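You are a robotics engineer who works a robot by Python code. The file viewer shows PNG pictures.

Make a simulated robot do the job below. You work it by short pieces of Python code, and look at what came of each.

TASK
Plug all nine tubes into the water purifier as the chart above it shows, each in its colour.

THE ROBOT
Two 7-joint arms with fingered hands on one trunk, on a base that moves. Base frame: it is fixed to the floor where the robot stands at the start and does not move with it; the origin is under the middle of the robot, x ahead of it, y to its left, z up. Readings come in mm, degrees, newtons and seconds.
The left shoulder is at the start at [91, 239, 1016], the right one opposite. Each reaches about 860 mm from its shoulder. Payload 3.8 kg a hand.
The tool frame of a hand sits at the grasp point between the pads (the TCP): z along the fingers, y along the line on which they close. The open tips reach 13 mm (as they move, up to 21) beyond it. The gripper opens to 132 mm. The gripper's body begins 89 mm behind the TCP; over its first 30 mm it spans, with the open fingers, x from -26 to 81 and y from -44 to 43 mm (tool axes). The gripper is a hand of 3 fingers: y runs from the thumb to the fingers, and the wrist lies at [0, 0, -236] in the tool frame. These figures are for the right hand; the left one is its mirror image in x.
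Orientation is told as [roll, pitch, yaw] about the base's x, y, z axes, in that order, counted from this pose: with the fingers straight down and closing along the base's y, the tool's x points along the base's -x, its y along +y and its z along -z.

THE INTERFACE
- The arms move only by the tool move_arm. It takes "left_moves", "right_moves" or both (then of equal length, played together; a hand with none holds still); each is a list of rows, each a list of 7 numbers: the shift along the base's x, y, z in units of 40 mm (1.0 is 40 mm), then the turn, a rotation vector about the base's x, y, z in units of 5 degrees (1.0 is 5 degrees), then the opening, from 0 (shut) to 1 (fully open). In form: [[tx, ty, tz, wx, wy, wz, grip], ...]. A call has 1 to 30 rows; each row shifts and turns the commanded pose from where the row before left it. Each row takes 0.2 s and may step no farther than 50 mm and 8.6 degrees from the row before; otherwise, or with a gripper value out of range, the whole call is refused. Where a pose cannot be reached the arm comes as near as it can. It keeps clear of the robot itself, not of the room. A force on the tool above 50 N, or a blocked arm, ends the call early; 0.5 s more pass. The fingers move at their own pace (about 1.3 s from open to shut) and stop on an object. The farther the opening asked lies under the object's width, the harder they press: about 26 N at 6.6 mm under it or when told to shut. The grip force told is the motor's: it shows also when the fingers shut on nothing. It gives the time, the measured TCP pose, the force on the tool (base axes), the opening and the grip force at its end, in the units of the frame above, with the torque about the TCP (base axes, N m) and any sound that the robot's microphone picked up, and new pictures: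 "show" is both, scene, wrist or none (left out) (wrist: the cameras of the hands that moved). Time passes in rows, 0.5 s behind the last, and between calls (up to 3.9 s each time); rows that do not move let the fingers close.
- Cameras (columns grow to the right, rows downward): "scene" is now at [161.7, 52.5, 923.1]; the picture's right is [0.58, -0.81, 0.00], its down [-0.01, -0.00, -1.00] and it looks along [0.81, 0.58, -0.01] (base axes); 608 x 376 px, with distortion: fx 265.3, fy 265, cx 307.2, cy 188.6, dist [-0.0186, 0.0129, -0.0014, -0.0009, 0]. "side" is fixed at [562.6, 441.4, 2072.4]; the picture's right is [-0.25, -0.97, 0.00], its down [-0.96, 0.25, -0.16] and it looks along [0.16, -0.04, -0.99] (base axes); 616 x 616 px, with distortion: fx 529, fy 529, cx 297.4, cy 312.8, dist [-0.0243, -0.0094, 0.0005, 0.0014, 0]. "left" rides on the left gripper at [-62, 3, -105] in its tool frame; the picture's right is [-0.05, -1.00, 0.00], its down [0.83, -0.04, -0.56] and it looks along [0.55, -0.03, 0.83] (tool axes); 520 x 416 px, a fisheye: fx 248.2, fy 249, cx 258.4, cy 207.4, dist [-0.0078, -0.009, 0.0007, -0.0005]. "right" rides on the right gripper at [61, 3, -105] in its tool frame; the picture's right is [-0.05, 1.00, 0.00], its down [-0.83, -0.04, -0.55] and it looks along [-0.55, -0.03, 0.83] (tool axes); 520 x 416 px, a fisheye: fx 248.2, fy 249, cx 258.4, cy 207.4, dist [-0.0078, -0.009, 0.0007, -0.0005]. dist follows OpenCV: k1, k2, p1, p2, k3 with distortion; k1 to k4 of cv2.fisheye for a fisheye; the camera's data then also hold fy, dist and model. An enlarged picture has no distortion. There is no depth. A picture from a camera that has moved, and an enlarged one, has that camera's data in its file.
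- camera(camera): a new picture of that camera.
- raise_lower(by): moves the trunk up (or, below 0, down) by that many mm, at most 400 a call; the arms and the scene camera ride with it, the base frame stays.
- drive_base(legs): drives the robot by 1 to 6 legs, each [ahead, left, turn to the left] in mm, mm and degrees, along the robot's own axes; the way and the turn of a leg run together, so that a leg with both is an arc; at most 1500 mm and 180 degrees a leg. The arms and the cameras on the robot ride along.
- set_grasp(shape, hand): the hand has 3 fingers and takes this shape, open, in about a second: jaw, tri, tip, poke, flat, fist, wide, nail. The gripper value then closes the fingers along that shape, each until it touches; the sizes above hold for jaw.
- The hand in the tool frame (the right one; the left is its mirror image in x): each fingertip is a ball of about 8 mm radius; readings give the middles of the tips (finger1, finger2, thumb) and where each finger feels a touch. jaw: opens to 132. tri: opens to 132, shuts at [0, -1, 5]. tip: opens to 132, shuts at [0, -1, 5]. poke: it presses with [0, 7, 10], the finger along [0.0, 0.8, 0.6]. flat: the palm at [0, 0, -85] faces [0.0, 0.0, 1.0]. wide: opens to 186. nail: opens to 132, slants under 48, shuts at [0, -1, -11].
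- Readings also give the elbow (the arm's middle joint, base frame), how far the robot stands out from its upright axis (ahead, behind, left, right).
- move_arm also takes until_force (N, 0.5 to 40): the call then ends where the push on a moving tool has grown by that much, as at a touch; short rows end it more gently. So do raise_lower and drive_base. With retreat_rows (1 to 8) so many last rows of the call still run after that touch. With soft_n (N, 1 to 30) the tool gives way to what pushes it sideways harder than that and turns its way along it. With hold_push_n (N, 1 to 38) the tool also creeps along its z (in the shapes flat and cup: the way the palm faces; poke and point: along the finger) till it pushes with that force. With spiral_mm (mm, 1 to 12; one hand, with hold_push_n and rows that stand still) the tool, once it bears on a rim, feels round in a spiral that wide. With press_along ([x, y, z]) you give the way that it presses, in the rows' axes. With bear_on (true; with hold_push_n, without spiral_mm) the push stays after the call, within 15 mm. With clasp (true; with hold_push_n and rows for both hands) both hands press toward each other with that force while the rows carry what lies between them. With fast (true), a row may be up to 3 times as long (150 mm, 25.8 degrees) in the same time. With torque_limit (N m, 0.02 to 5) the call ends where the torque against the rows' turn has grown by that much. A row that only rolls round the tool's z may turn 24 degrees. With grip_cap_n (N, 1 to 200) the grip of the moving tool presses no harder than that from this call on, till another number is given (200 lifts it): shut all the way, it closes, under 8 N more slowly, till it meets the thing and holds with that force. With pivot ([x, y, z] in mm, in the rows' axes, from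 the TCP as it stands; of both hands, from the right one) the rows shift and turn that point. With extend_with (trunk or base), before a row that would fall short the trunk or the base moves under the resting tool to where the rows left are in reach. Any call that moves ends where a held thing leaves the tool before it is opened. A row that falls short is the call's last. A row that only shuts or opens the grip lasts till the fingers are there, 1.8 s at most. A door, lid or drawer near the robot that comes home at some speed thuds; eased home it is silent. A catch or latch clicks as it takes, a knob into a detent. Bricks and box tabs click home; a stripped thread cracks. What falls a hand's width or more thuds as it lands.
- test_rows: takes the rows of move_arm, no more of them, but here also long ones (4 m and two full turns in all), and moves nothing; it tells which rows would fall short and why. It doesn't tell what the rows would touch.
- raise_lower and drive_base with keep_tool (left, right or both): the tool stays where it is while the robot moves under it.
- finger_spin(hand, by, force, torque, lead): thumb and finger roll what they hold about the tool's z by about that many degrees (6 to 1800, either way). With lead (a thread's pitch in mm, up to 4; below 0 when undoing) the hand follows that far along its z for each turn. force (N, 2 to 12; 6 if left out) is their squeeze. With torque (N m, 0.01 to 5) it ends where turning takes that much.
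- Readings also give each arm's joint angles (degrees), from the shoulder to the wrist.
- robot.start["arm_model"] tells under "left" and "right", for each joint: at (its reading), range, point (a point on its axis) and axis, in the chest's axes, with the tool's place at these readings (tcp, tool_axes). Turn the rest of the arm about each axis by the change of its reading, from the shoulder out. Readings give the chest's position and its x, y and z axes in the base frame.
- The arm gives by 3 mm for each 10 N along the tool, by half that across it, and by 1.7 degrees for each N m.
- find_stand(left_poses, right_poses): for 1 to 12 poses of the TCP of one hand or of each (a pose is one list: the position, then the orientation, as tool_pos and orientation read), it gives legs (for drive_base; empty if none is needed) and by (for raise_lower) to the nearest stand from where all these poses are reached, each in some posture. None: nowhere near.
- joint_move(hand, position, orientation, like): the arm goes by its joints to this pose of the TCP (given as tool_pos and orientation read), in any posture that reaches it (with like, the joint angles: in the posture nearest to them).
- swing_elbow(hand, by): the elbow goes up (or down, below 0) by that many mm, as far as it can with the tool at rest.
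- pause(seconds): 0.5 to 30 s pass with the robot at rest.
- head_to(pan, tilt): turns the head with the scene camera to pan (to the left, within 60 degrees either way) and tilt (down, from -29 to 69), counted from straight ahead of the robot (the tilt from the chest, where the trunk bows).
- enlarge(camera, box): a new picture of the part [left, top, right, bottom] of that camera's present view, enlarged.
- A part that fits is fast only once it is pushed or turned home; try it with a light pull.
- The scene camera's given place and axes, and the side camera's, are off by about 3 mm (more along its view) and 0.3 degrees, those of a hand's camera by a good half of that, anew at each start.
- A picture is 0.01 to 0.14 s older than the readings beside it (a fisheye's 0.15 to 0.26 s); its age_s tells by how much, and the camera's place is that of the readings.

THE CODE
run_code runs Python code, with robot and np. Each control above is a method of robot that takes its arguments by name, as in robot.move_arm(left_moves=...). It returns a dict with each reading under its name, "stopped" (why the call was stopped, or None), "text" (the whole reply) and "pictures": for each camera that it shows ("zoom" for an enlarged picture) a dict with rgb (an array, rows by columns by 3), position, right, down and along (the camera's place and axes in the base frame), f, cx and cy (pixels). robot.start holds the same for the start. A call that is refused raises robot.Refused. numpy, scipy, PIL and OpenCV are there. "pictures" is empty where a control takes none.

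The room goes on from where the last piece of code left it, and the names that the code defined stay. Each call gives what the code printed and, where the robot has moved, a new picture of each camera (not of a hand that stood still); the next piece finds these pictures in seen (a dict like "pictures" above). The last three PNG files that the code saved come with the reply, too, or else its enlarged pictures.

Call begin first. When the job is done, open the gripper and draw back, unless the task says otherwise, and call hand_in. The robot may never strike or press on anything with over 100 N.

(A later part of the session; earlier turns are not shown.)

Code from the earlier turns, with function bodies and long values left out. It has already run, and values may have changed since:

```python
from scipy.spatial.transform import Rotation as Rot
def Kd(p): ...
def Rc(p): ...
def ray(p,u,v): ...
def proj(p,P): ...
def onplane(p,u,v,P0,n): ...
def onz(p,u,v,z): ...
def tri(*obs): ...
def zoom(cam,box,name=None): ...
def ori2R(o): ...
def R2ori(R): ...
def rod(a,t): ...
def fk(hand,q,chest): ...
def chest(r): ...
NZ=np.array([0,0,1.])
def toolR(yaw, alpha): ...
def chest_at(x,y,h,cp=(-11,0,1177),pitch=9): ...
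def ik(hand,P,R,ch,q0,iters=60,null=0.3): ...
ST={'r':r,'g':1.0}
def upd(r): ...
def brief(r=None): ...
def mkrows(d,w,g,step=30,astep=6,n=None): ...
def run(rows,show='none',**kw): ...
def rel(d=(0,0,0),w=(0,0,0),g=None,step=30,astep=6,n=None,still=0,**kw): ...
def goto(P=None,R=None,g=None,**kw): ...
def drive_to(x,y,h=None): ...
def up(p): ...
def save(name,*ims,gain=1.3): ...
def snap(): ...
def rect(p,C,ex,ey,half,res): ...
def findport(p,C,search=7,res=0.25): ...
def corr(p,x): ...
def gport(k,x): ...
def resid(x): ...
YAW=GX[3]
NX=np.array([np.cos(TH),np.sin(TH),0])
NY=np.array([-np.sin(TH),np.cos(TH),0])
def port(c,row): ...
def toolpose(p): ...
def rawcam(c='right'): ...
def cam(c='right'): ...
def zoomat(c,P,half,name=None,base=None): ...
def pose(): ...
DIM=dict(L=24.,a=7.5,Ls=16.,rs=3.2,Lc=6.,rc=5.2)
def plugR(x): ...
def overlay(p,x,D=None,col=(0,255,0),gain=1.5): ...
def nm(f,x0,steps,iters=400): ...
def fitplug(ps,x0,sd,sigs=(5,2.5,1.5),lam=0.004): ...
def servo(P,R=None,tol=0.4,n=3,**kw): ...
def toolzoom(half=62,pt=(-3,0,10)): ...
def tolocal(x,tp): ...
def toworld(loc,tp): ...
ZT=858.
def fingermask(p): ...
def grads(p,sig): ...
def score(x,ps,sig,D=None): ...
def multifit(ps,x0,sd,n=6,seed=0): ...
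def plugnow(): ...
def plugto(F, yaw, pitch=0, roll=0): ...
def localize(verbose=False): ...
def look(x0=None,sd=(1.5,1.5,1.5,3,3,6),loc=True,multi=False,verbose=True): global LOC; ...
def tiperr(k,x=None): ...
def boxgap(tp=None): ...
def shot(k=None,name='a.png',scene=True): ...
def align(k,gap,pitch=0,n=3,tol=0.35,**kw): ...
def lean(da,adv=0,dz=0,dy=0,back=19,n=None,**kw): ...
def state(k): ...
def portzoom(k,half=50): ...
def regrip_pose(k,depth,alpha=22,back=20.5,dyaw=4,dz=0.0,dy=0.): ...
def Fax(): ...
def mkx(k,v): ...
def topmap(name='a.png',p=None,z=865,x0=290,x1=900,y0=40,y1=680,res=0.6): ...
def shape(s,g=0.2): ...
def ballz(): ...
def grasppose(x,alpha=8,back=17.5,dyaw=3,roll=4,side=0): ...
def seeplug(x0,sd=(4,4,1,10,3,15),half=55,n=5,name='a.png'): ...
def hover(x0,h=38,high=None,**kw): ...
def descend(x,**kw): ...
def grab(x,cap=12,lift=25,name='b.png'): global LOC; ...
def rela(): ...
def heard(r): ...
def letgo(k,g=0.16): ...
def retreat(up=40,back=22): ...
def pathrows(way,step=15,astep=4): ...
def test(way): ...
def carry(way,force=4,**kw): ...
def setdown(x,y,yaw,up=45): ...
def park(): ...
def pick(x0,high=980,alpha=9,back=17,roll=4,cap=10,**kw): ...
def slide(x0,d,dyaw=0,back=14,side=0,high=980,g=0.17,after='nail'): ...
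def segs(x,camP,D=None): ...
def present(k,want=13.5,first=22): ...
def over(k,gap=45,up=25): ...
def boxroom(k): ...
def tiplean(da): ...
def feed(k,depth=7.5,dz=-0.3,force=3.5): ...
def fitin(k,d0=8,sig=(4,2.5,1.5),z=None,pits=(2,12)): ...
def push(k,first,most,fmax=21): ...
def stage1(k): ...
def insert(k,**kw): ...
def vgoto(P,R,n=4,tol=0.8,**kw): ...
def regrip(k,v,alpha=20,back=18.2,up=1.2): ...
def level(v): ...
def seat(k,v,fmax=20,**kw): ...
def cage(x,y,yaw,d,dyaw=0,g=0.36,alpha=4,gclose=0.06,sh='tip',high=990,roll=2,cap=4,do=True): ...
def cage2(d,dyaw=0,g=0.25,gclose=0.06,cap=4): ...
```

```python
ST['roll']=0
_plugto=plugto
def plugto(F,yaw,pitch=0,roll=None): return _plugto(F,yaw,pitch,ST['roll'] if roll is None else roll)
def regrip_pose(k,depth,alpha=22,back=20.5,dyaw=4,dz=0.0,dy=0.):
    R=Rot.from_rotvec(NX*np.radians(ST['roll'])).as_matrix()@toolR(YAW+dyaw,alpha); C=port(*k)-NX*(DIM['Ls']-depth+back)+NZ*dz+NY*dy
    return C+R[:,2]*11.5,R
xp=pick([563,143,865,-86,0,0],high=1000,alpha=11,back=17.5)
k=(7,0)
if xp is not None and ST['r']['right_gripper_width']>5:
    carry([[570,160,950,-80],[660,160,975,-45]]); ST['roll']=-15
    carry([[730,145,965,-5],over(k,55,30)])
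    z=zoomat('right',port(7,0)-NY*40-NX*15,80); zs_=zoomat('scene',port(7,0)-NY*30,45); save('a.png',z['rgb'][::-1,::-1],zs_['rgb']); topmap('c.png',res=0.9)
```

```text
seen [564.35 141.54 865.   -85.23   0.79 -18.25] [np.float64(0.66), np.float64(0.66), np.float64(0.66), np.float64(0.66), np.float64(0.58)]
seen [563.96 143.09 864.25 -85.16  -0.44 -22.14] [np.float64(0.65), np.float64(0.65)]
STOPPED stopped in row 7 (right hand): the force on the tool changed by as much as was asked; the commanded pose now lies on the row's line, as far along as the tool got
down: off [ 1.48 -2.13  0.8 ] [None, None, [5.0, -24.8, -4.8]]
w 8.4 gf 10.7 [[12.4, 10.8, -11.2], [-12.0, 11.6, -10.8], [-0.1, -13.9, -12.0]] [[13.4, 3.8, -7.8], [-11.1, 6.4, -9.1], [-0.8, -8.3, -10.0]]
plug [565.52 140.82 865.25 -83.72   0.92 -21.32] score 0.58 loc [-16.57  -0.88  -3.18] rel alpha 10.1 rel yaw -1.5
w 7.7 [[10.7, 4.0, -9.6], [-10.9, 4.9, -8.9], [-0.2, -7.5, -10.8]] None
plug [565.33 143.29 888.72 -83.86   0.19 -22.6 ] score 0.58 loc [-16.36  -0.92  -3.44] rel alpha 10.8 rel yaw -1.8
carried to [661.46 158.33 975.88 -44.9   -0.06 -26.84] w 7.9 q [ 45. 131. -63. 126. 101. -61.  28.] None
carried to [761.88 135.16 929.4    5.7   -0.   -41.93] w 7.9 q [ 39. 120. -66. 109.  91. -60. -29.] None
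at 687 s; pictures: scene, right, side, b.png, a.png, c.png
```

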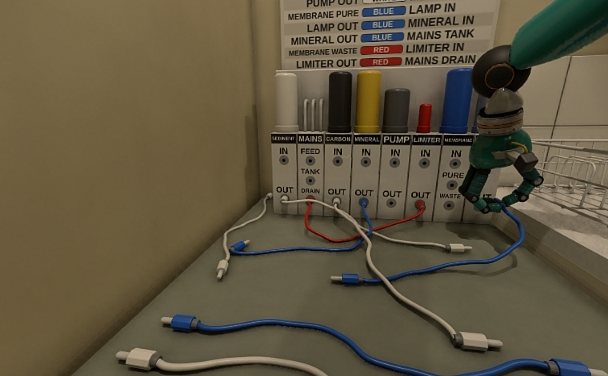

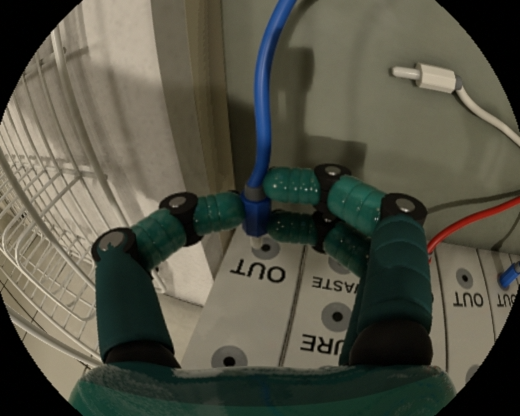

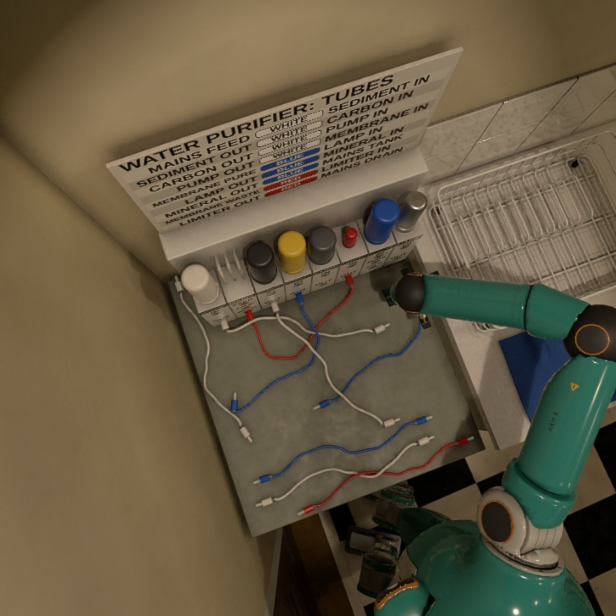

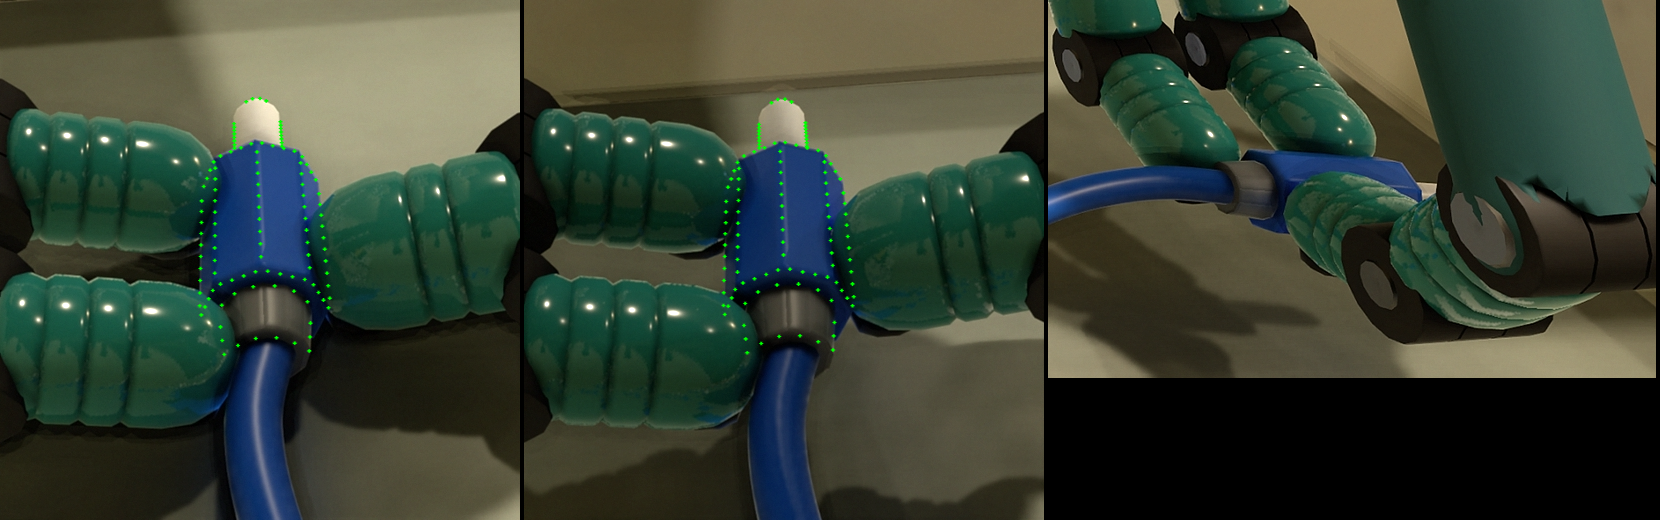

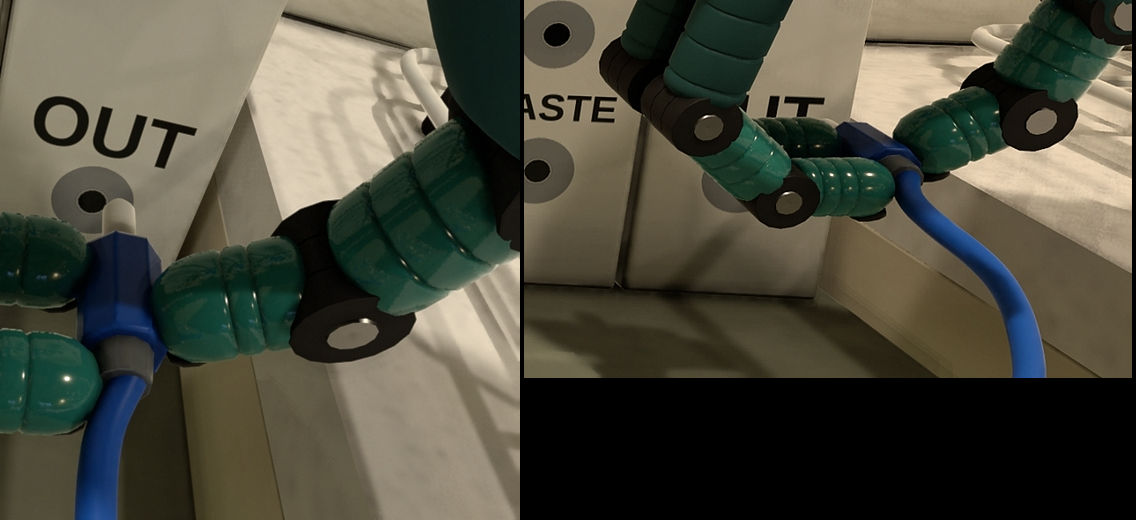

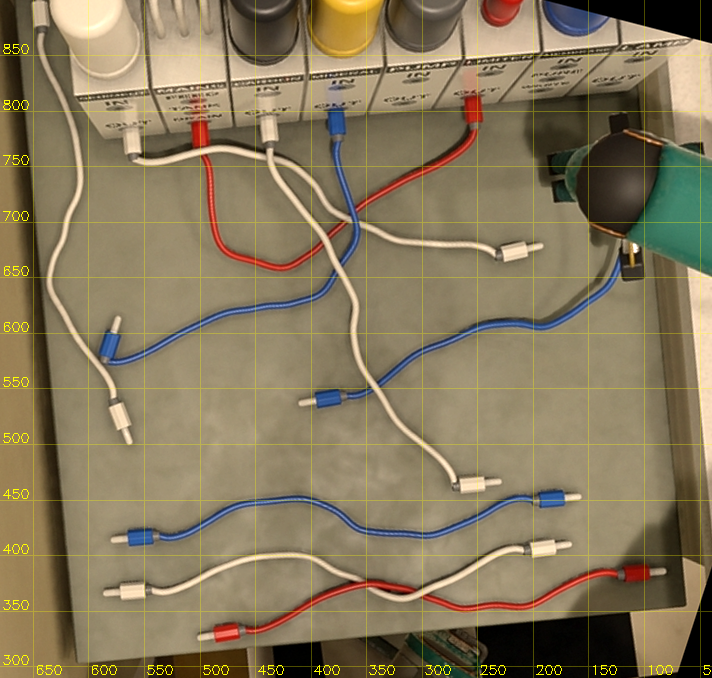

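```python
def plane(p,a,b):
    o,r1=ray(p,*a); _,r2=ray(p,*b); n=np.cross(r1,r2); return n/np.linalg.norm(n),o
n1,o1=plane(z,(519-247,519-97),(519-385,519-519)); n2,o2=plane(zs_,(421,175),(607,272))
for dd in (0,40,80):
    Pc=np.linalg.solve(np.array([n1,n2,NX]),[n1@o1,n2@o2,(port(7,0)-NX*dd)@NX]); e=Pc-port(7,0); print(dd,e@NY,e[2])
present(k)
```

```text
0 -51.965446020147645 11.120422624752905
40 -52.06571244427744 11.73205698009042
80 -52.165978868407244 12.343691335427934
tip [-21.23  -0.73   0.55] yaw,pitch [5.71 4.48] box 27.9 F [-0.2, 1.0, -0.1]
tip [-3.4   0.2  -0.34] yaw,pitch [5.54 4.83] box 10.8 F [0.1, -0.3, 0.1]
rel 8.0 [-16.87  -1.    -2.5 ] 7.9 score 0.61
at 690 s; pictures: scene, right, side, a.png
```

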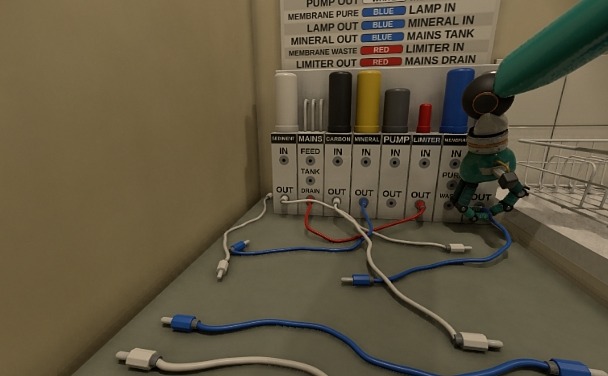

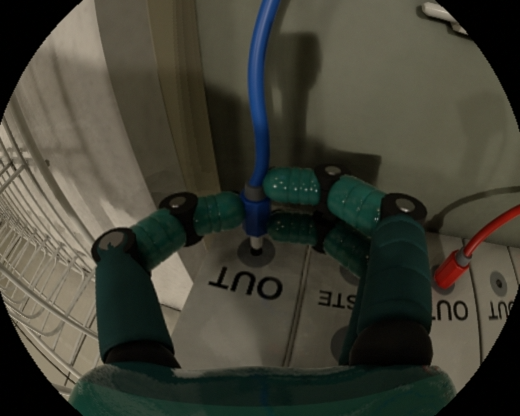

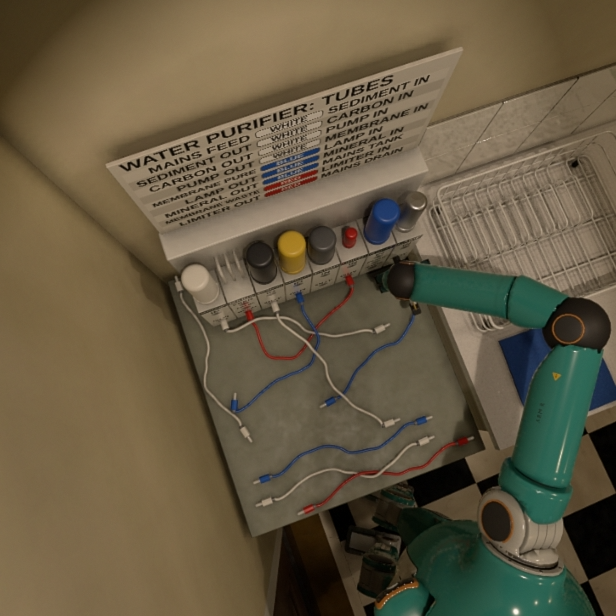

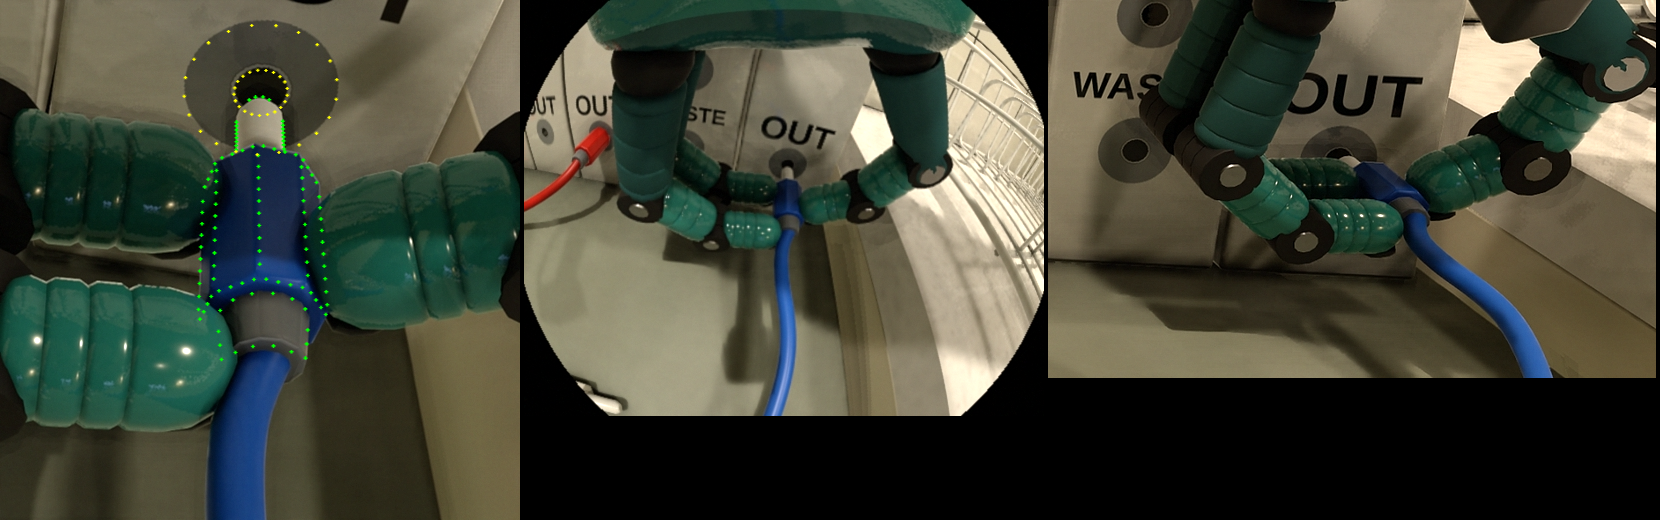

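```python
ok=insert(k); print(ok)
```

```text
tip [ 6.16 -0.61 -0.53] yaw,pitch [5.82 6.26] box 0.7 rel a 6.5 loc [-16.52  -1.16  -3.35] F [-2.63 -0.35  0.52] w 7.8 gf 10.2 []
tip [ 6.79 -0.4   0.49] yaw,pitch [5.56 5.91] box 1.0 rel a 7.8 loc [-15.83  -0.97  -3.42] F [-4.18 -0.06 -0.28] w 7.7 gf 9.9 []
free in port: depth,yaw,pitch,roll,dy,dz [ 5.53  3.8   4.78  3.5  -0.21  0.1 ] 0.66
regrip err [ 0.31  0.43 -0.63]
w 8.4 [None, None, [-0.2, -10.9, -10.9]]
gripped [ 7.29  8.15  3.25  6.27 -0.66 -0.02] 0.52
level [-0.11  1.08  0.94] [-2.73 -0.46 -0.69]
5 [-3.75 -0.49 -0.14]
halfway [12.34  7.45  0.78  4.3  -0.23  0.38] 0.53
4.7 [-8.9   0.07  0.09] []
6.2 [-11.03  -0.25   0.12] []
7.7 [-12.75  -0.33  -0.32] []
9.2 [-9.91 -0.59 -1.35] ['heard: snap']
home [-10.93   0.15  -0.81] []
pull [ 3.09  0.9  -1.81] []
final [16.75  4.88 -1.51  1.52 -0.33  0.2 ] 0.68
True
at 716 s; pictures: scene, right, side, a.png, b.png
```

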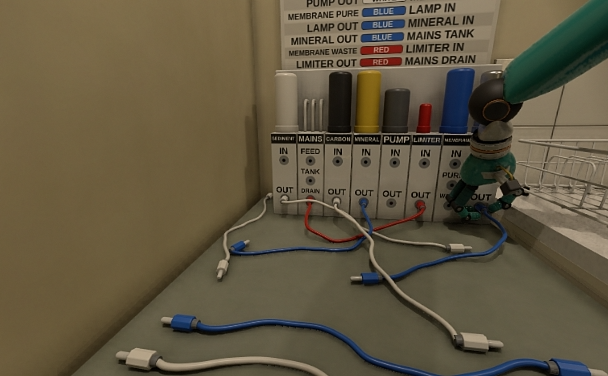

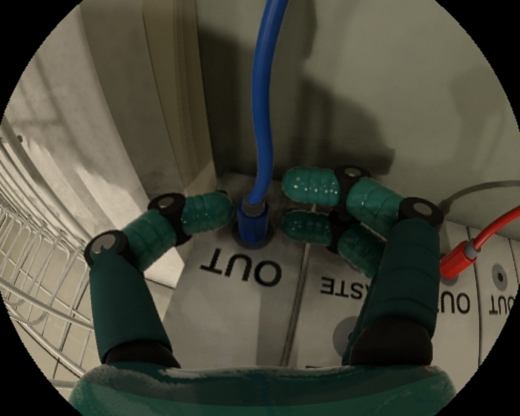

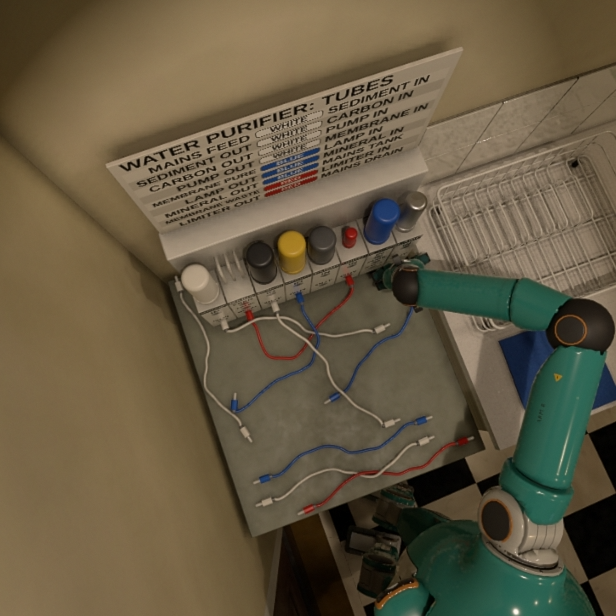

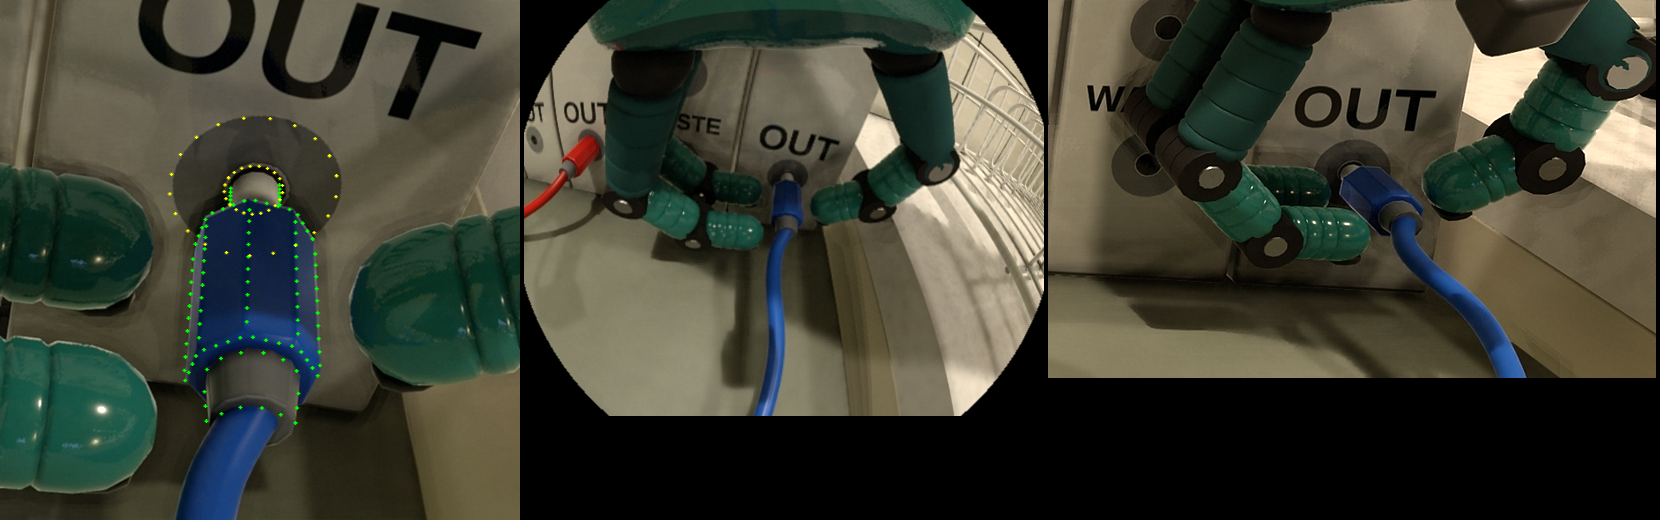

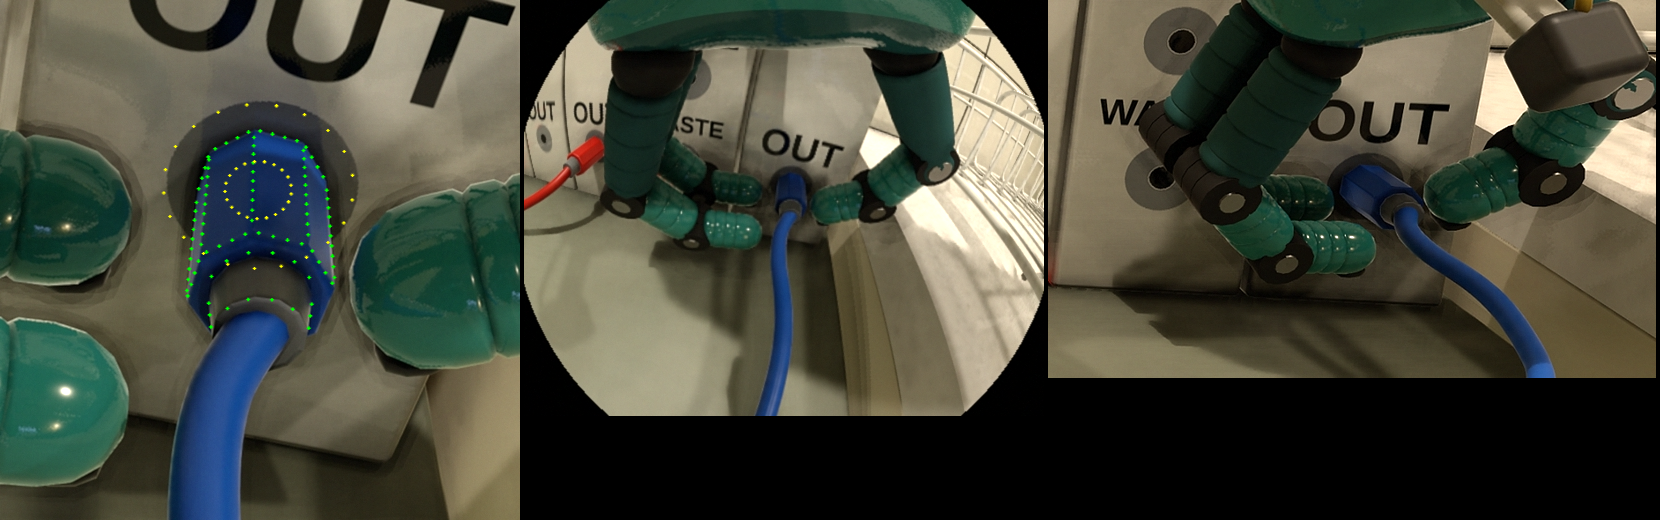

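```python
def retreat(up=40,back=22):
    u=NZ*np.cos(np.radians(ST['roll']))-NY*np.sin(np.radians(ST['roll']))
    rel(u*14-NX*5,step=7); rel(u*(up-14)-NX*(back-5),step=15); ST['roll']=0
retreat(); park(); topmap('c.png')
cage(590,537,122,[0,0],g=0.17,sh='nail',alpha=1,do=False); brief()
```

```text
t 732.2 pos [590.9, 536.5, 870.8] ori [2.0, -0.9, 122.0] F [0.6, 0.3, -0.3] w 22.1 gf 0.1 q [  67.   61.  -58.   84.   83.  -87. -117.] elb [ 598.  240. 1127.] stop None
at 732 s; pictures: scene, right, side, c.png, a.png
```

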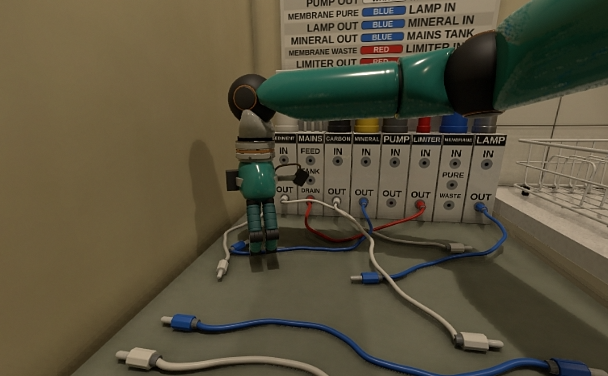

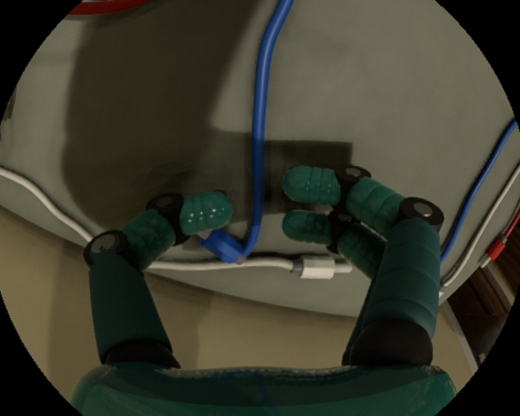

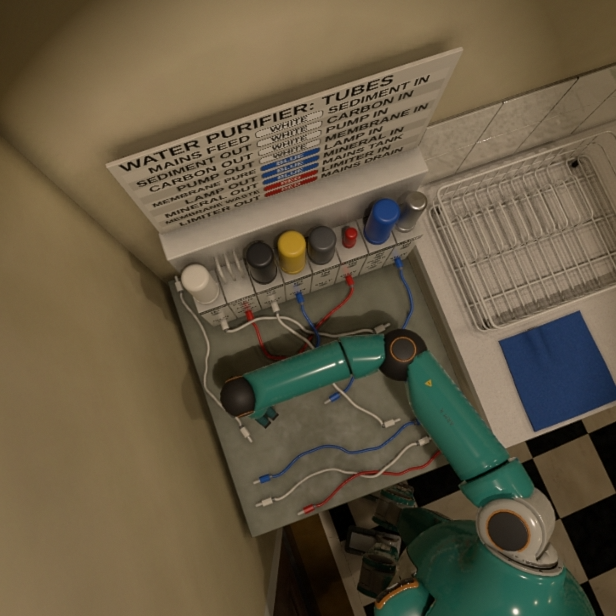

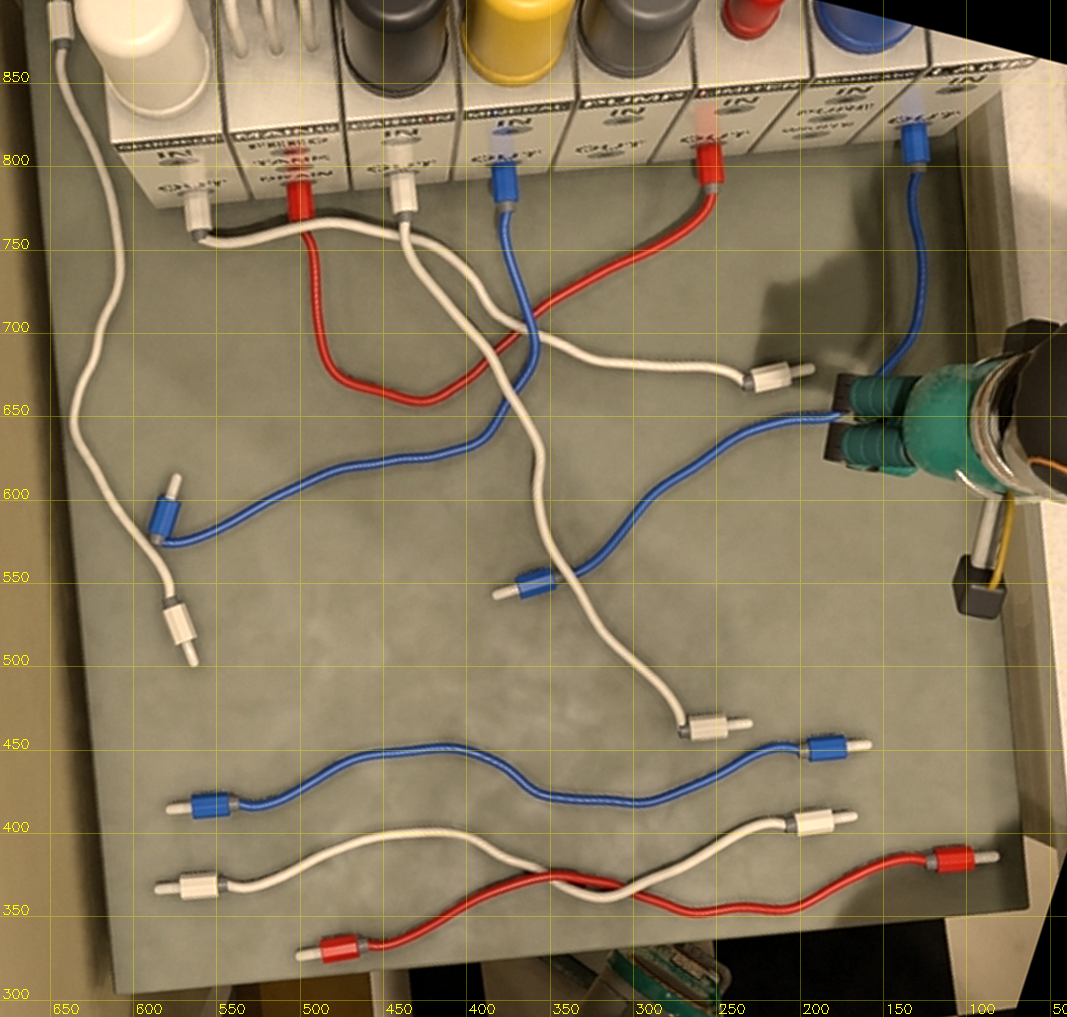

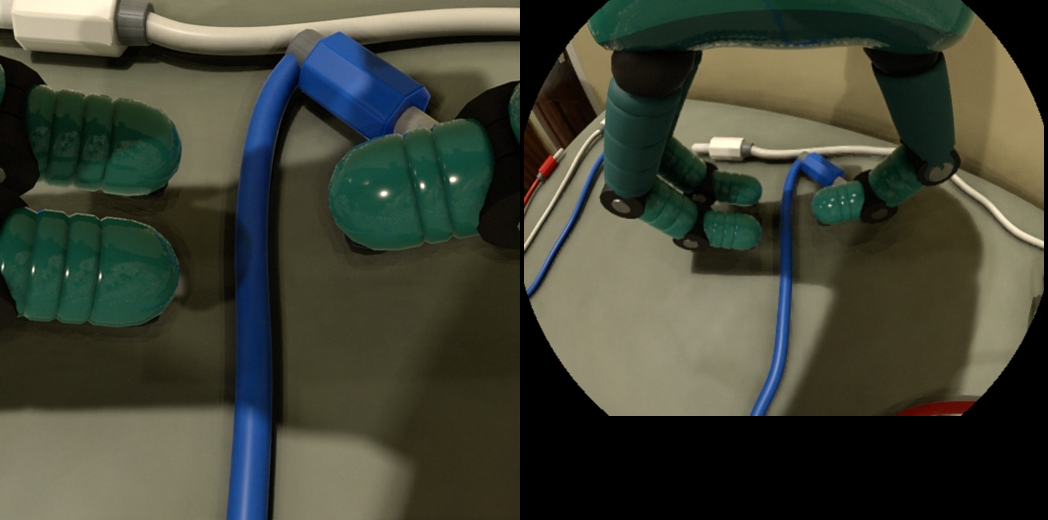

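```python
rel([3,-5,0]); r=rel([0,0,-20],n=14,until_force=2.5); print(pose()[0],r.get('right_touch'))
r=rel(g=0.0,grip_cap_n=4,still=1,hold_push_n=2,press_along=[0,0,-1]); print(r['right_gripper_width'],r.get('right_touch'))
z=toolzoom(80)
rel([-15,-55,2],[0,0,8],step=6,until_force=5); z2=toolzoom(80)
rel([-65,-25,0],[0,0,18],step=6,until_force=5); z3=toolzoom(80); brief()
save('b.png',*[a['rgb'][::-1,::-1] for a in (z,z2,z3)],gain=1.5)
rel(g=0.19,still=1); rel([0,0,50],step=15); goto([560,420,1000],toolR(60,0)); park(); topmap('c.png')
```

```text
STOPPED stopped in row 12 (right hand): the force on the tool changed by as much as was asked; the commanded pose now lies on the row's line, as far along as the tool got
[592.85 530.37 857.49] [None, None, [-0.5, -20.7, -3.4]]
0.1 [None, None, [0.4, -12.4, -1.1]]
t 743.5 pos [511.8, 450.7, 859.2] ori [2.0, -1.1, 148.0] F [0.1, 0.2, 0.4] w 0.1 gf 3.9 q [  58.   71.  -57.  112.   81.  -84. -125.] elb [ 611.  173. 1134.] stop None
at 754 s; pictures: scene, right, side, b.png, c.png
```

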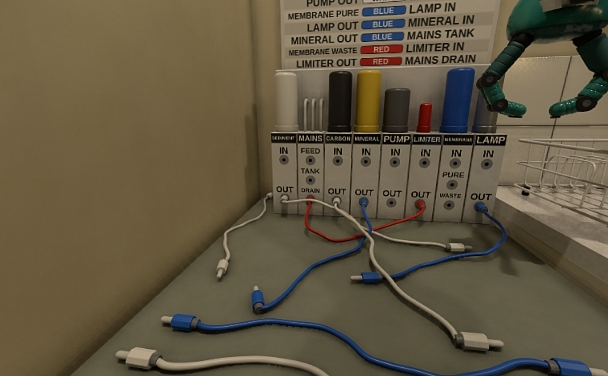

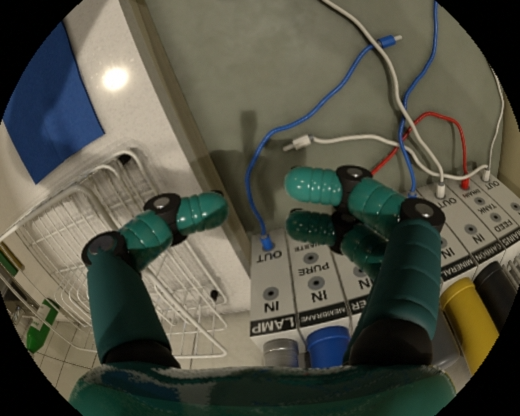

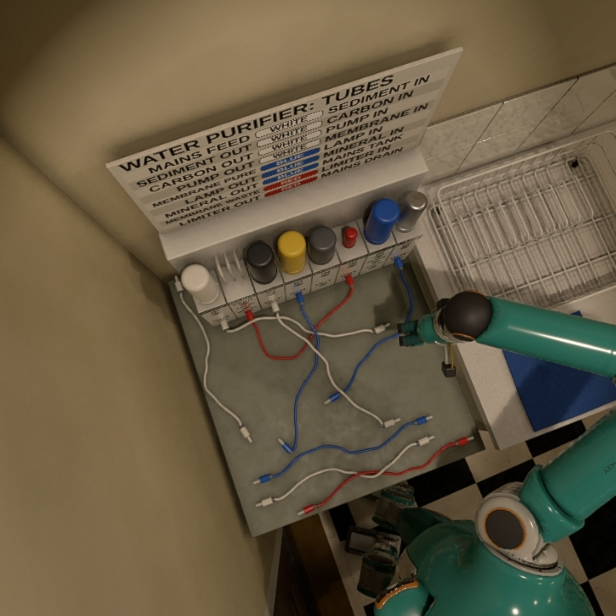

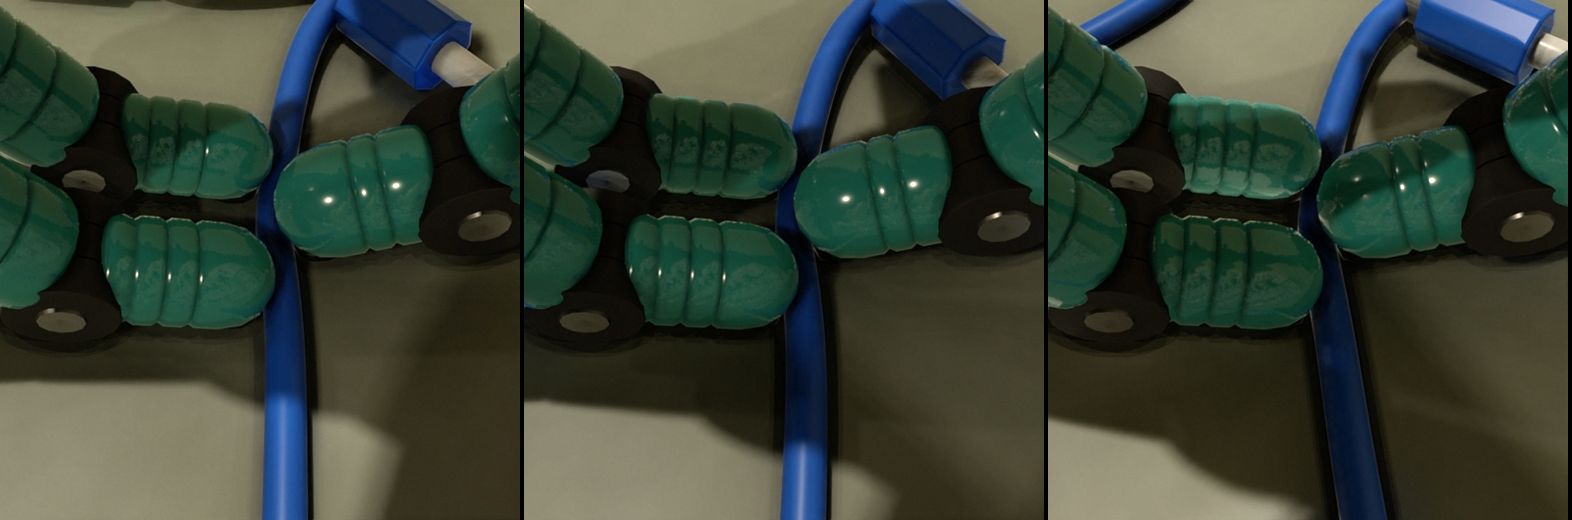

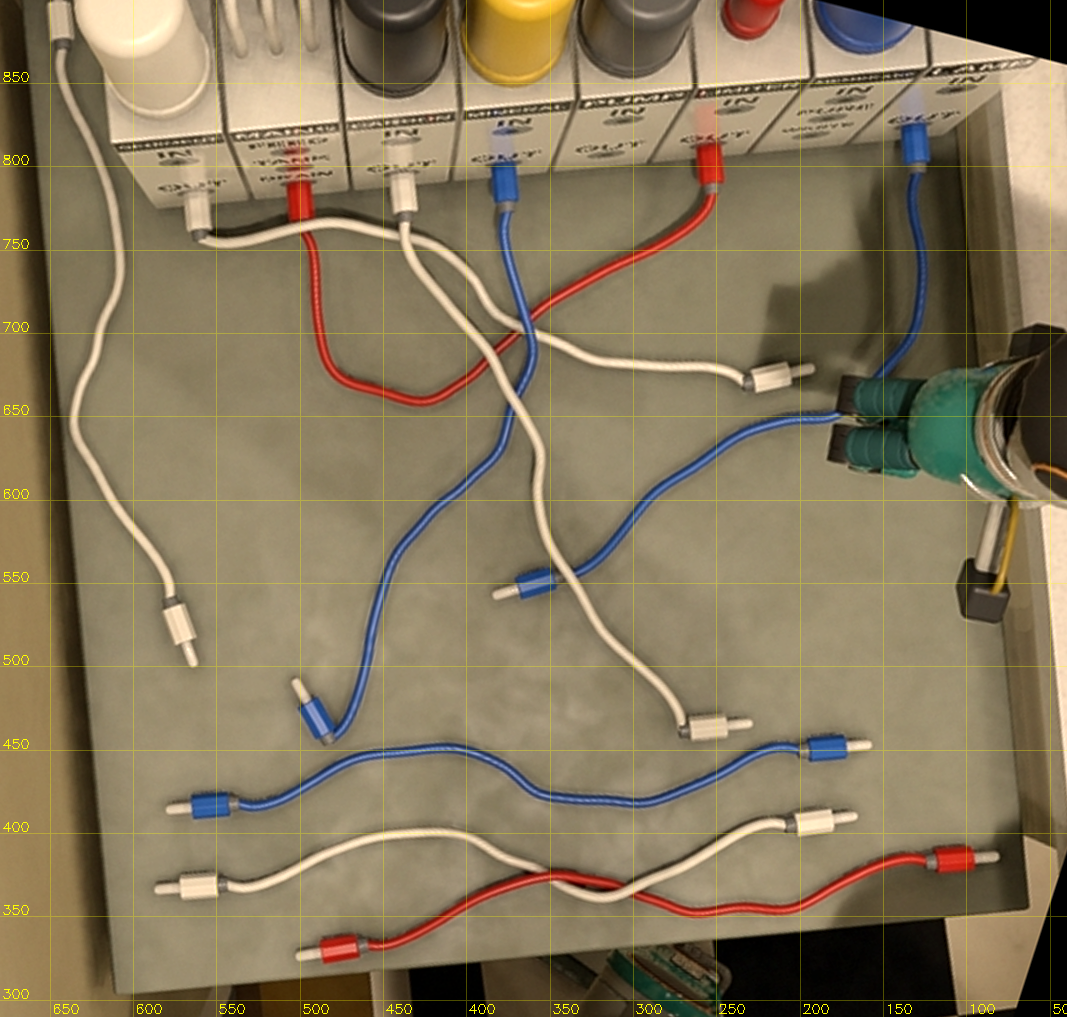

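```python
xp=slide([479,495,865,31,0,0],[4,28],60,back=3,side=2)
if xp is not None: xp=hover(xp,alpha=7); brief()
```

```text
seen [480.93 492.92 865.13  30.19   1.03   5.67] [np.float64(0.69), np.float64(0.69), np.float64(0.69), np.float64(0.69), np.float64(0.69)]
seen [478.83 495.09 865.07  30.12   0.26   7.05] [np.float64(0.69), np.float64(0.69)]
STOPPED stopped in row 5 (right hand): the force on the tool changed by as much as was asked; the commanded pose now lies on the row's line, as far along as the tool got
down: off [-0.08 -1.24  2.07] [None, None, [5.3, -22.2, 13.3]]
8.7
seen [469.37 525.18 864.88  90.25   0.14   8.69] [np.float64(0.64), np.float64(0.64), np.float64(0.54), np.float64(0.26), np.float64(0.22)]
t 780.1 pos [479.4, 512.1, 896.3] ori [3.9, -7.5, 93.0] F [-0.2, 0.0, -0.2] w 24.9 gf 0.1 q [ 64.  67. -56. 112.  82. -81. -66.] elb [ 610.  205. 1139.] stop None
at 780 s; pictures: scene, right, side, a.png
```

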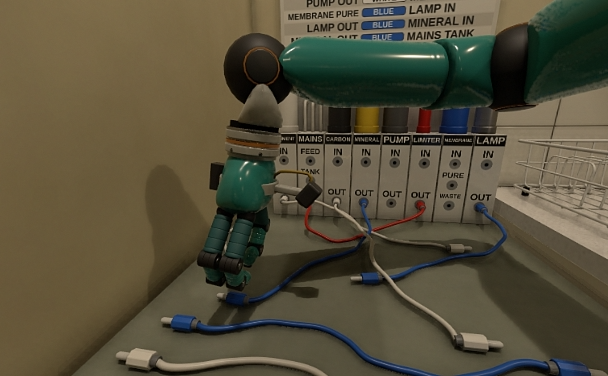

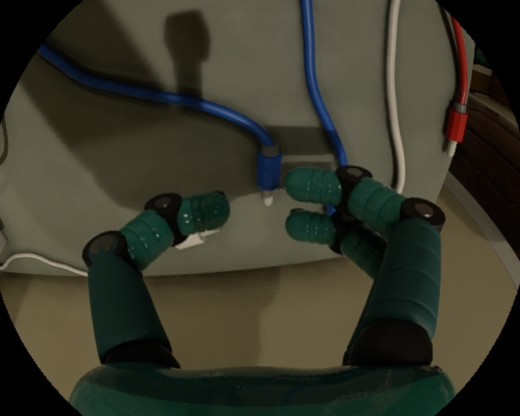

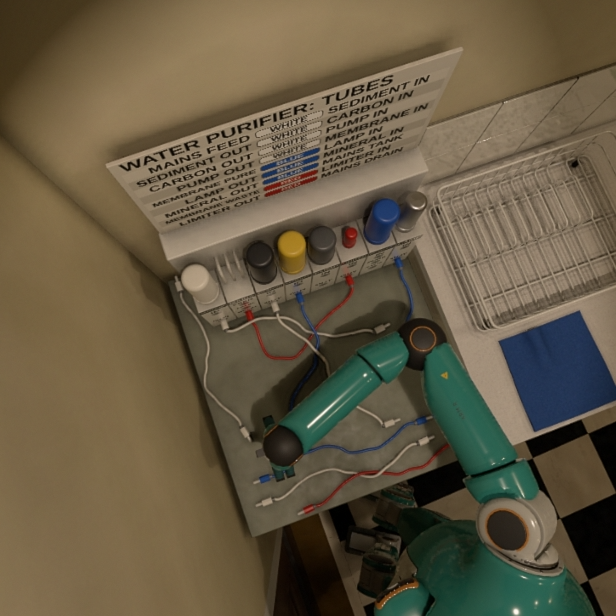

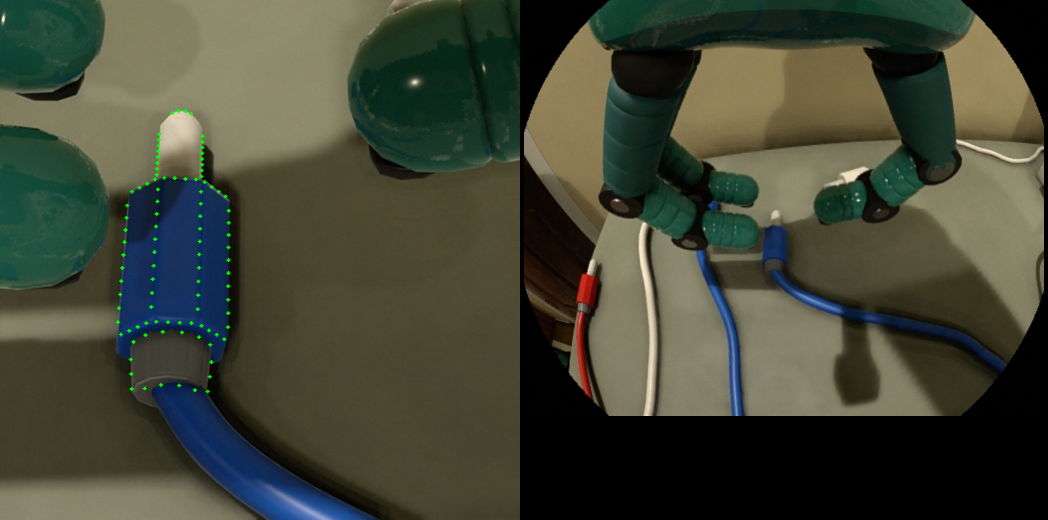

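```python
xp=descend(xp,alpha=9,back=17); grab(xp,cap=10)
k=(1,1)
if ST['r']['right_gripper_width']>5:
    carry([[490,525,930,85],[600,530,975,45],[690,500,985,12],over(k,45,15)])
    present(k,want=12); topmap('c.png',res=0.9)
```

```text
seen [468.33 526.14 865.49  90.11   1.37   9.09] [np.float64(0.66), np.float64(0.66)]
STOPPED stopped in row 7 (right hand): the force on the tool changed by as much as was asked; the commanded pose now lies on the row's line, as far along as the tool got
down: off [0.84 0.54 0.29] [[15.8, 15.7, -2.6], None, [5.0, -21.9, -3.9]]
w 9.2 gf 9.9 [[11.6, 11.2, -11.0], [-12.8, 11.2, -11.3], [-0.1, -14.8, -11.7]] [[11.9, 6.0, -10.1], [-10.9, 5.1, -9.9], [-0.3, -7.7, -11.1]]
plug [469.07 525.54 865.08  87.17  -0.35   8.89] score 0.58 loc [-14.5   -1.72  -5.27] rel alpha 9.0 rel yaw -5.6
w 8.6 [[10.7, 5.5, -10.6], [-10.8, 6.0, -9.2], [0.2, -8.6, -10.4]] None
plug [471.36 525.7  889.25  87.68   0.13   7.95] score 0.56 loc [-14.65  -1.8   -4.54] rel alpha 8.5 rel yaw -5.0
carried to [739.36 495.05 955.75   5.85  -0.2    3.69] w 8.5 q [ 70.  71. -54.  76.  79. -90. -21.] None
tip [-21.74  -0.03   0.25] yaw,pitch [5.65 3.86] box 24.9 F [0.0, -0.3, 0.1]
tip [-2.83  0.26 -1.23] yaw,pitch [4.93 4.59] box 6.4 F [1.2, 0.0, 1.2]
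tip [-4.26 -0.55  1.79] yaw,pitch [5.35 4.87] box 7.1 F [-0.3, 0.2, -0.1]
tip [-3.33  0.14  0.58] yaw,pitch [5.26 4.87] box 6.6 F [0.9, 0.4, -0.3]
rel 7.5 [-14.38  -1.71  -4.53] 8.5 score 0.63
at 802 s; pictures: scene, right, side, b.png, a.png, c.png
```

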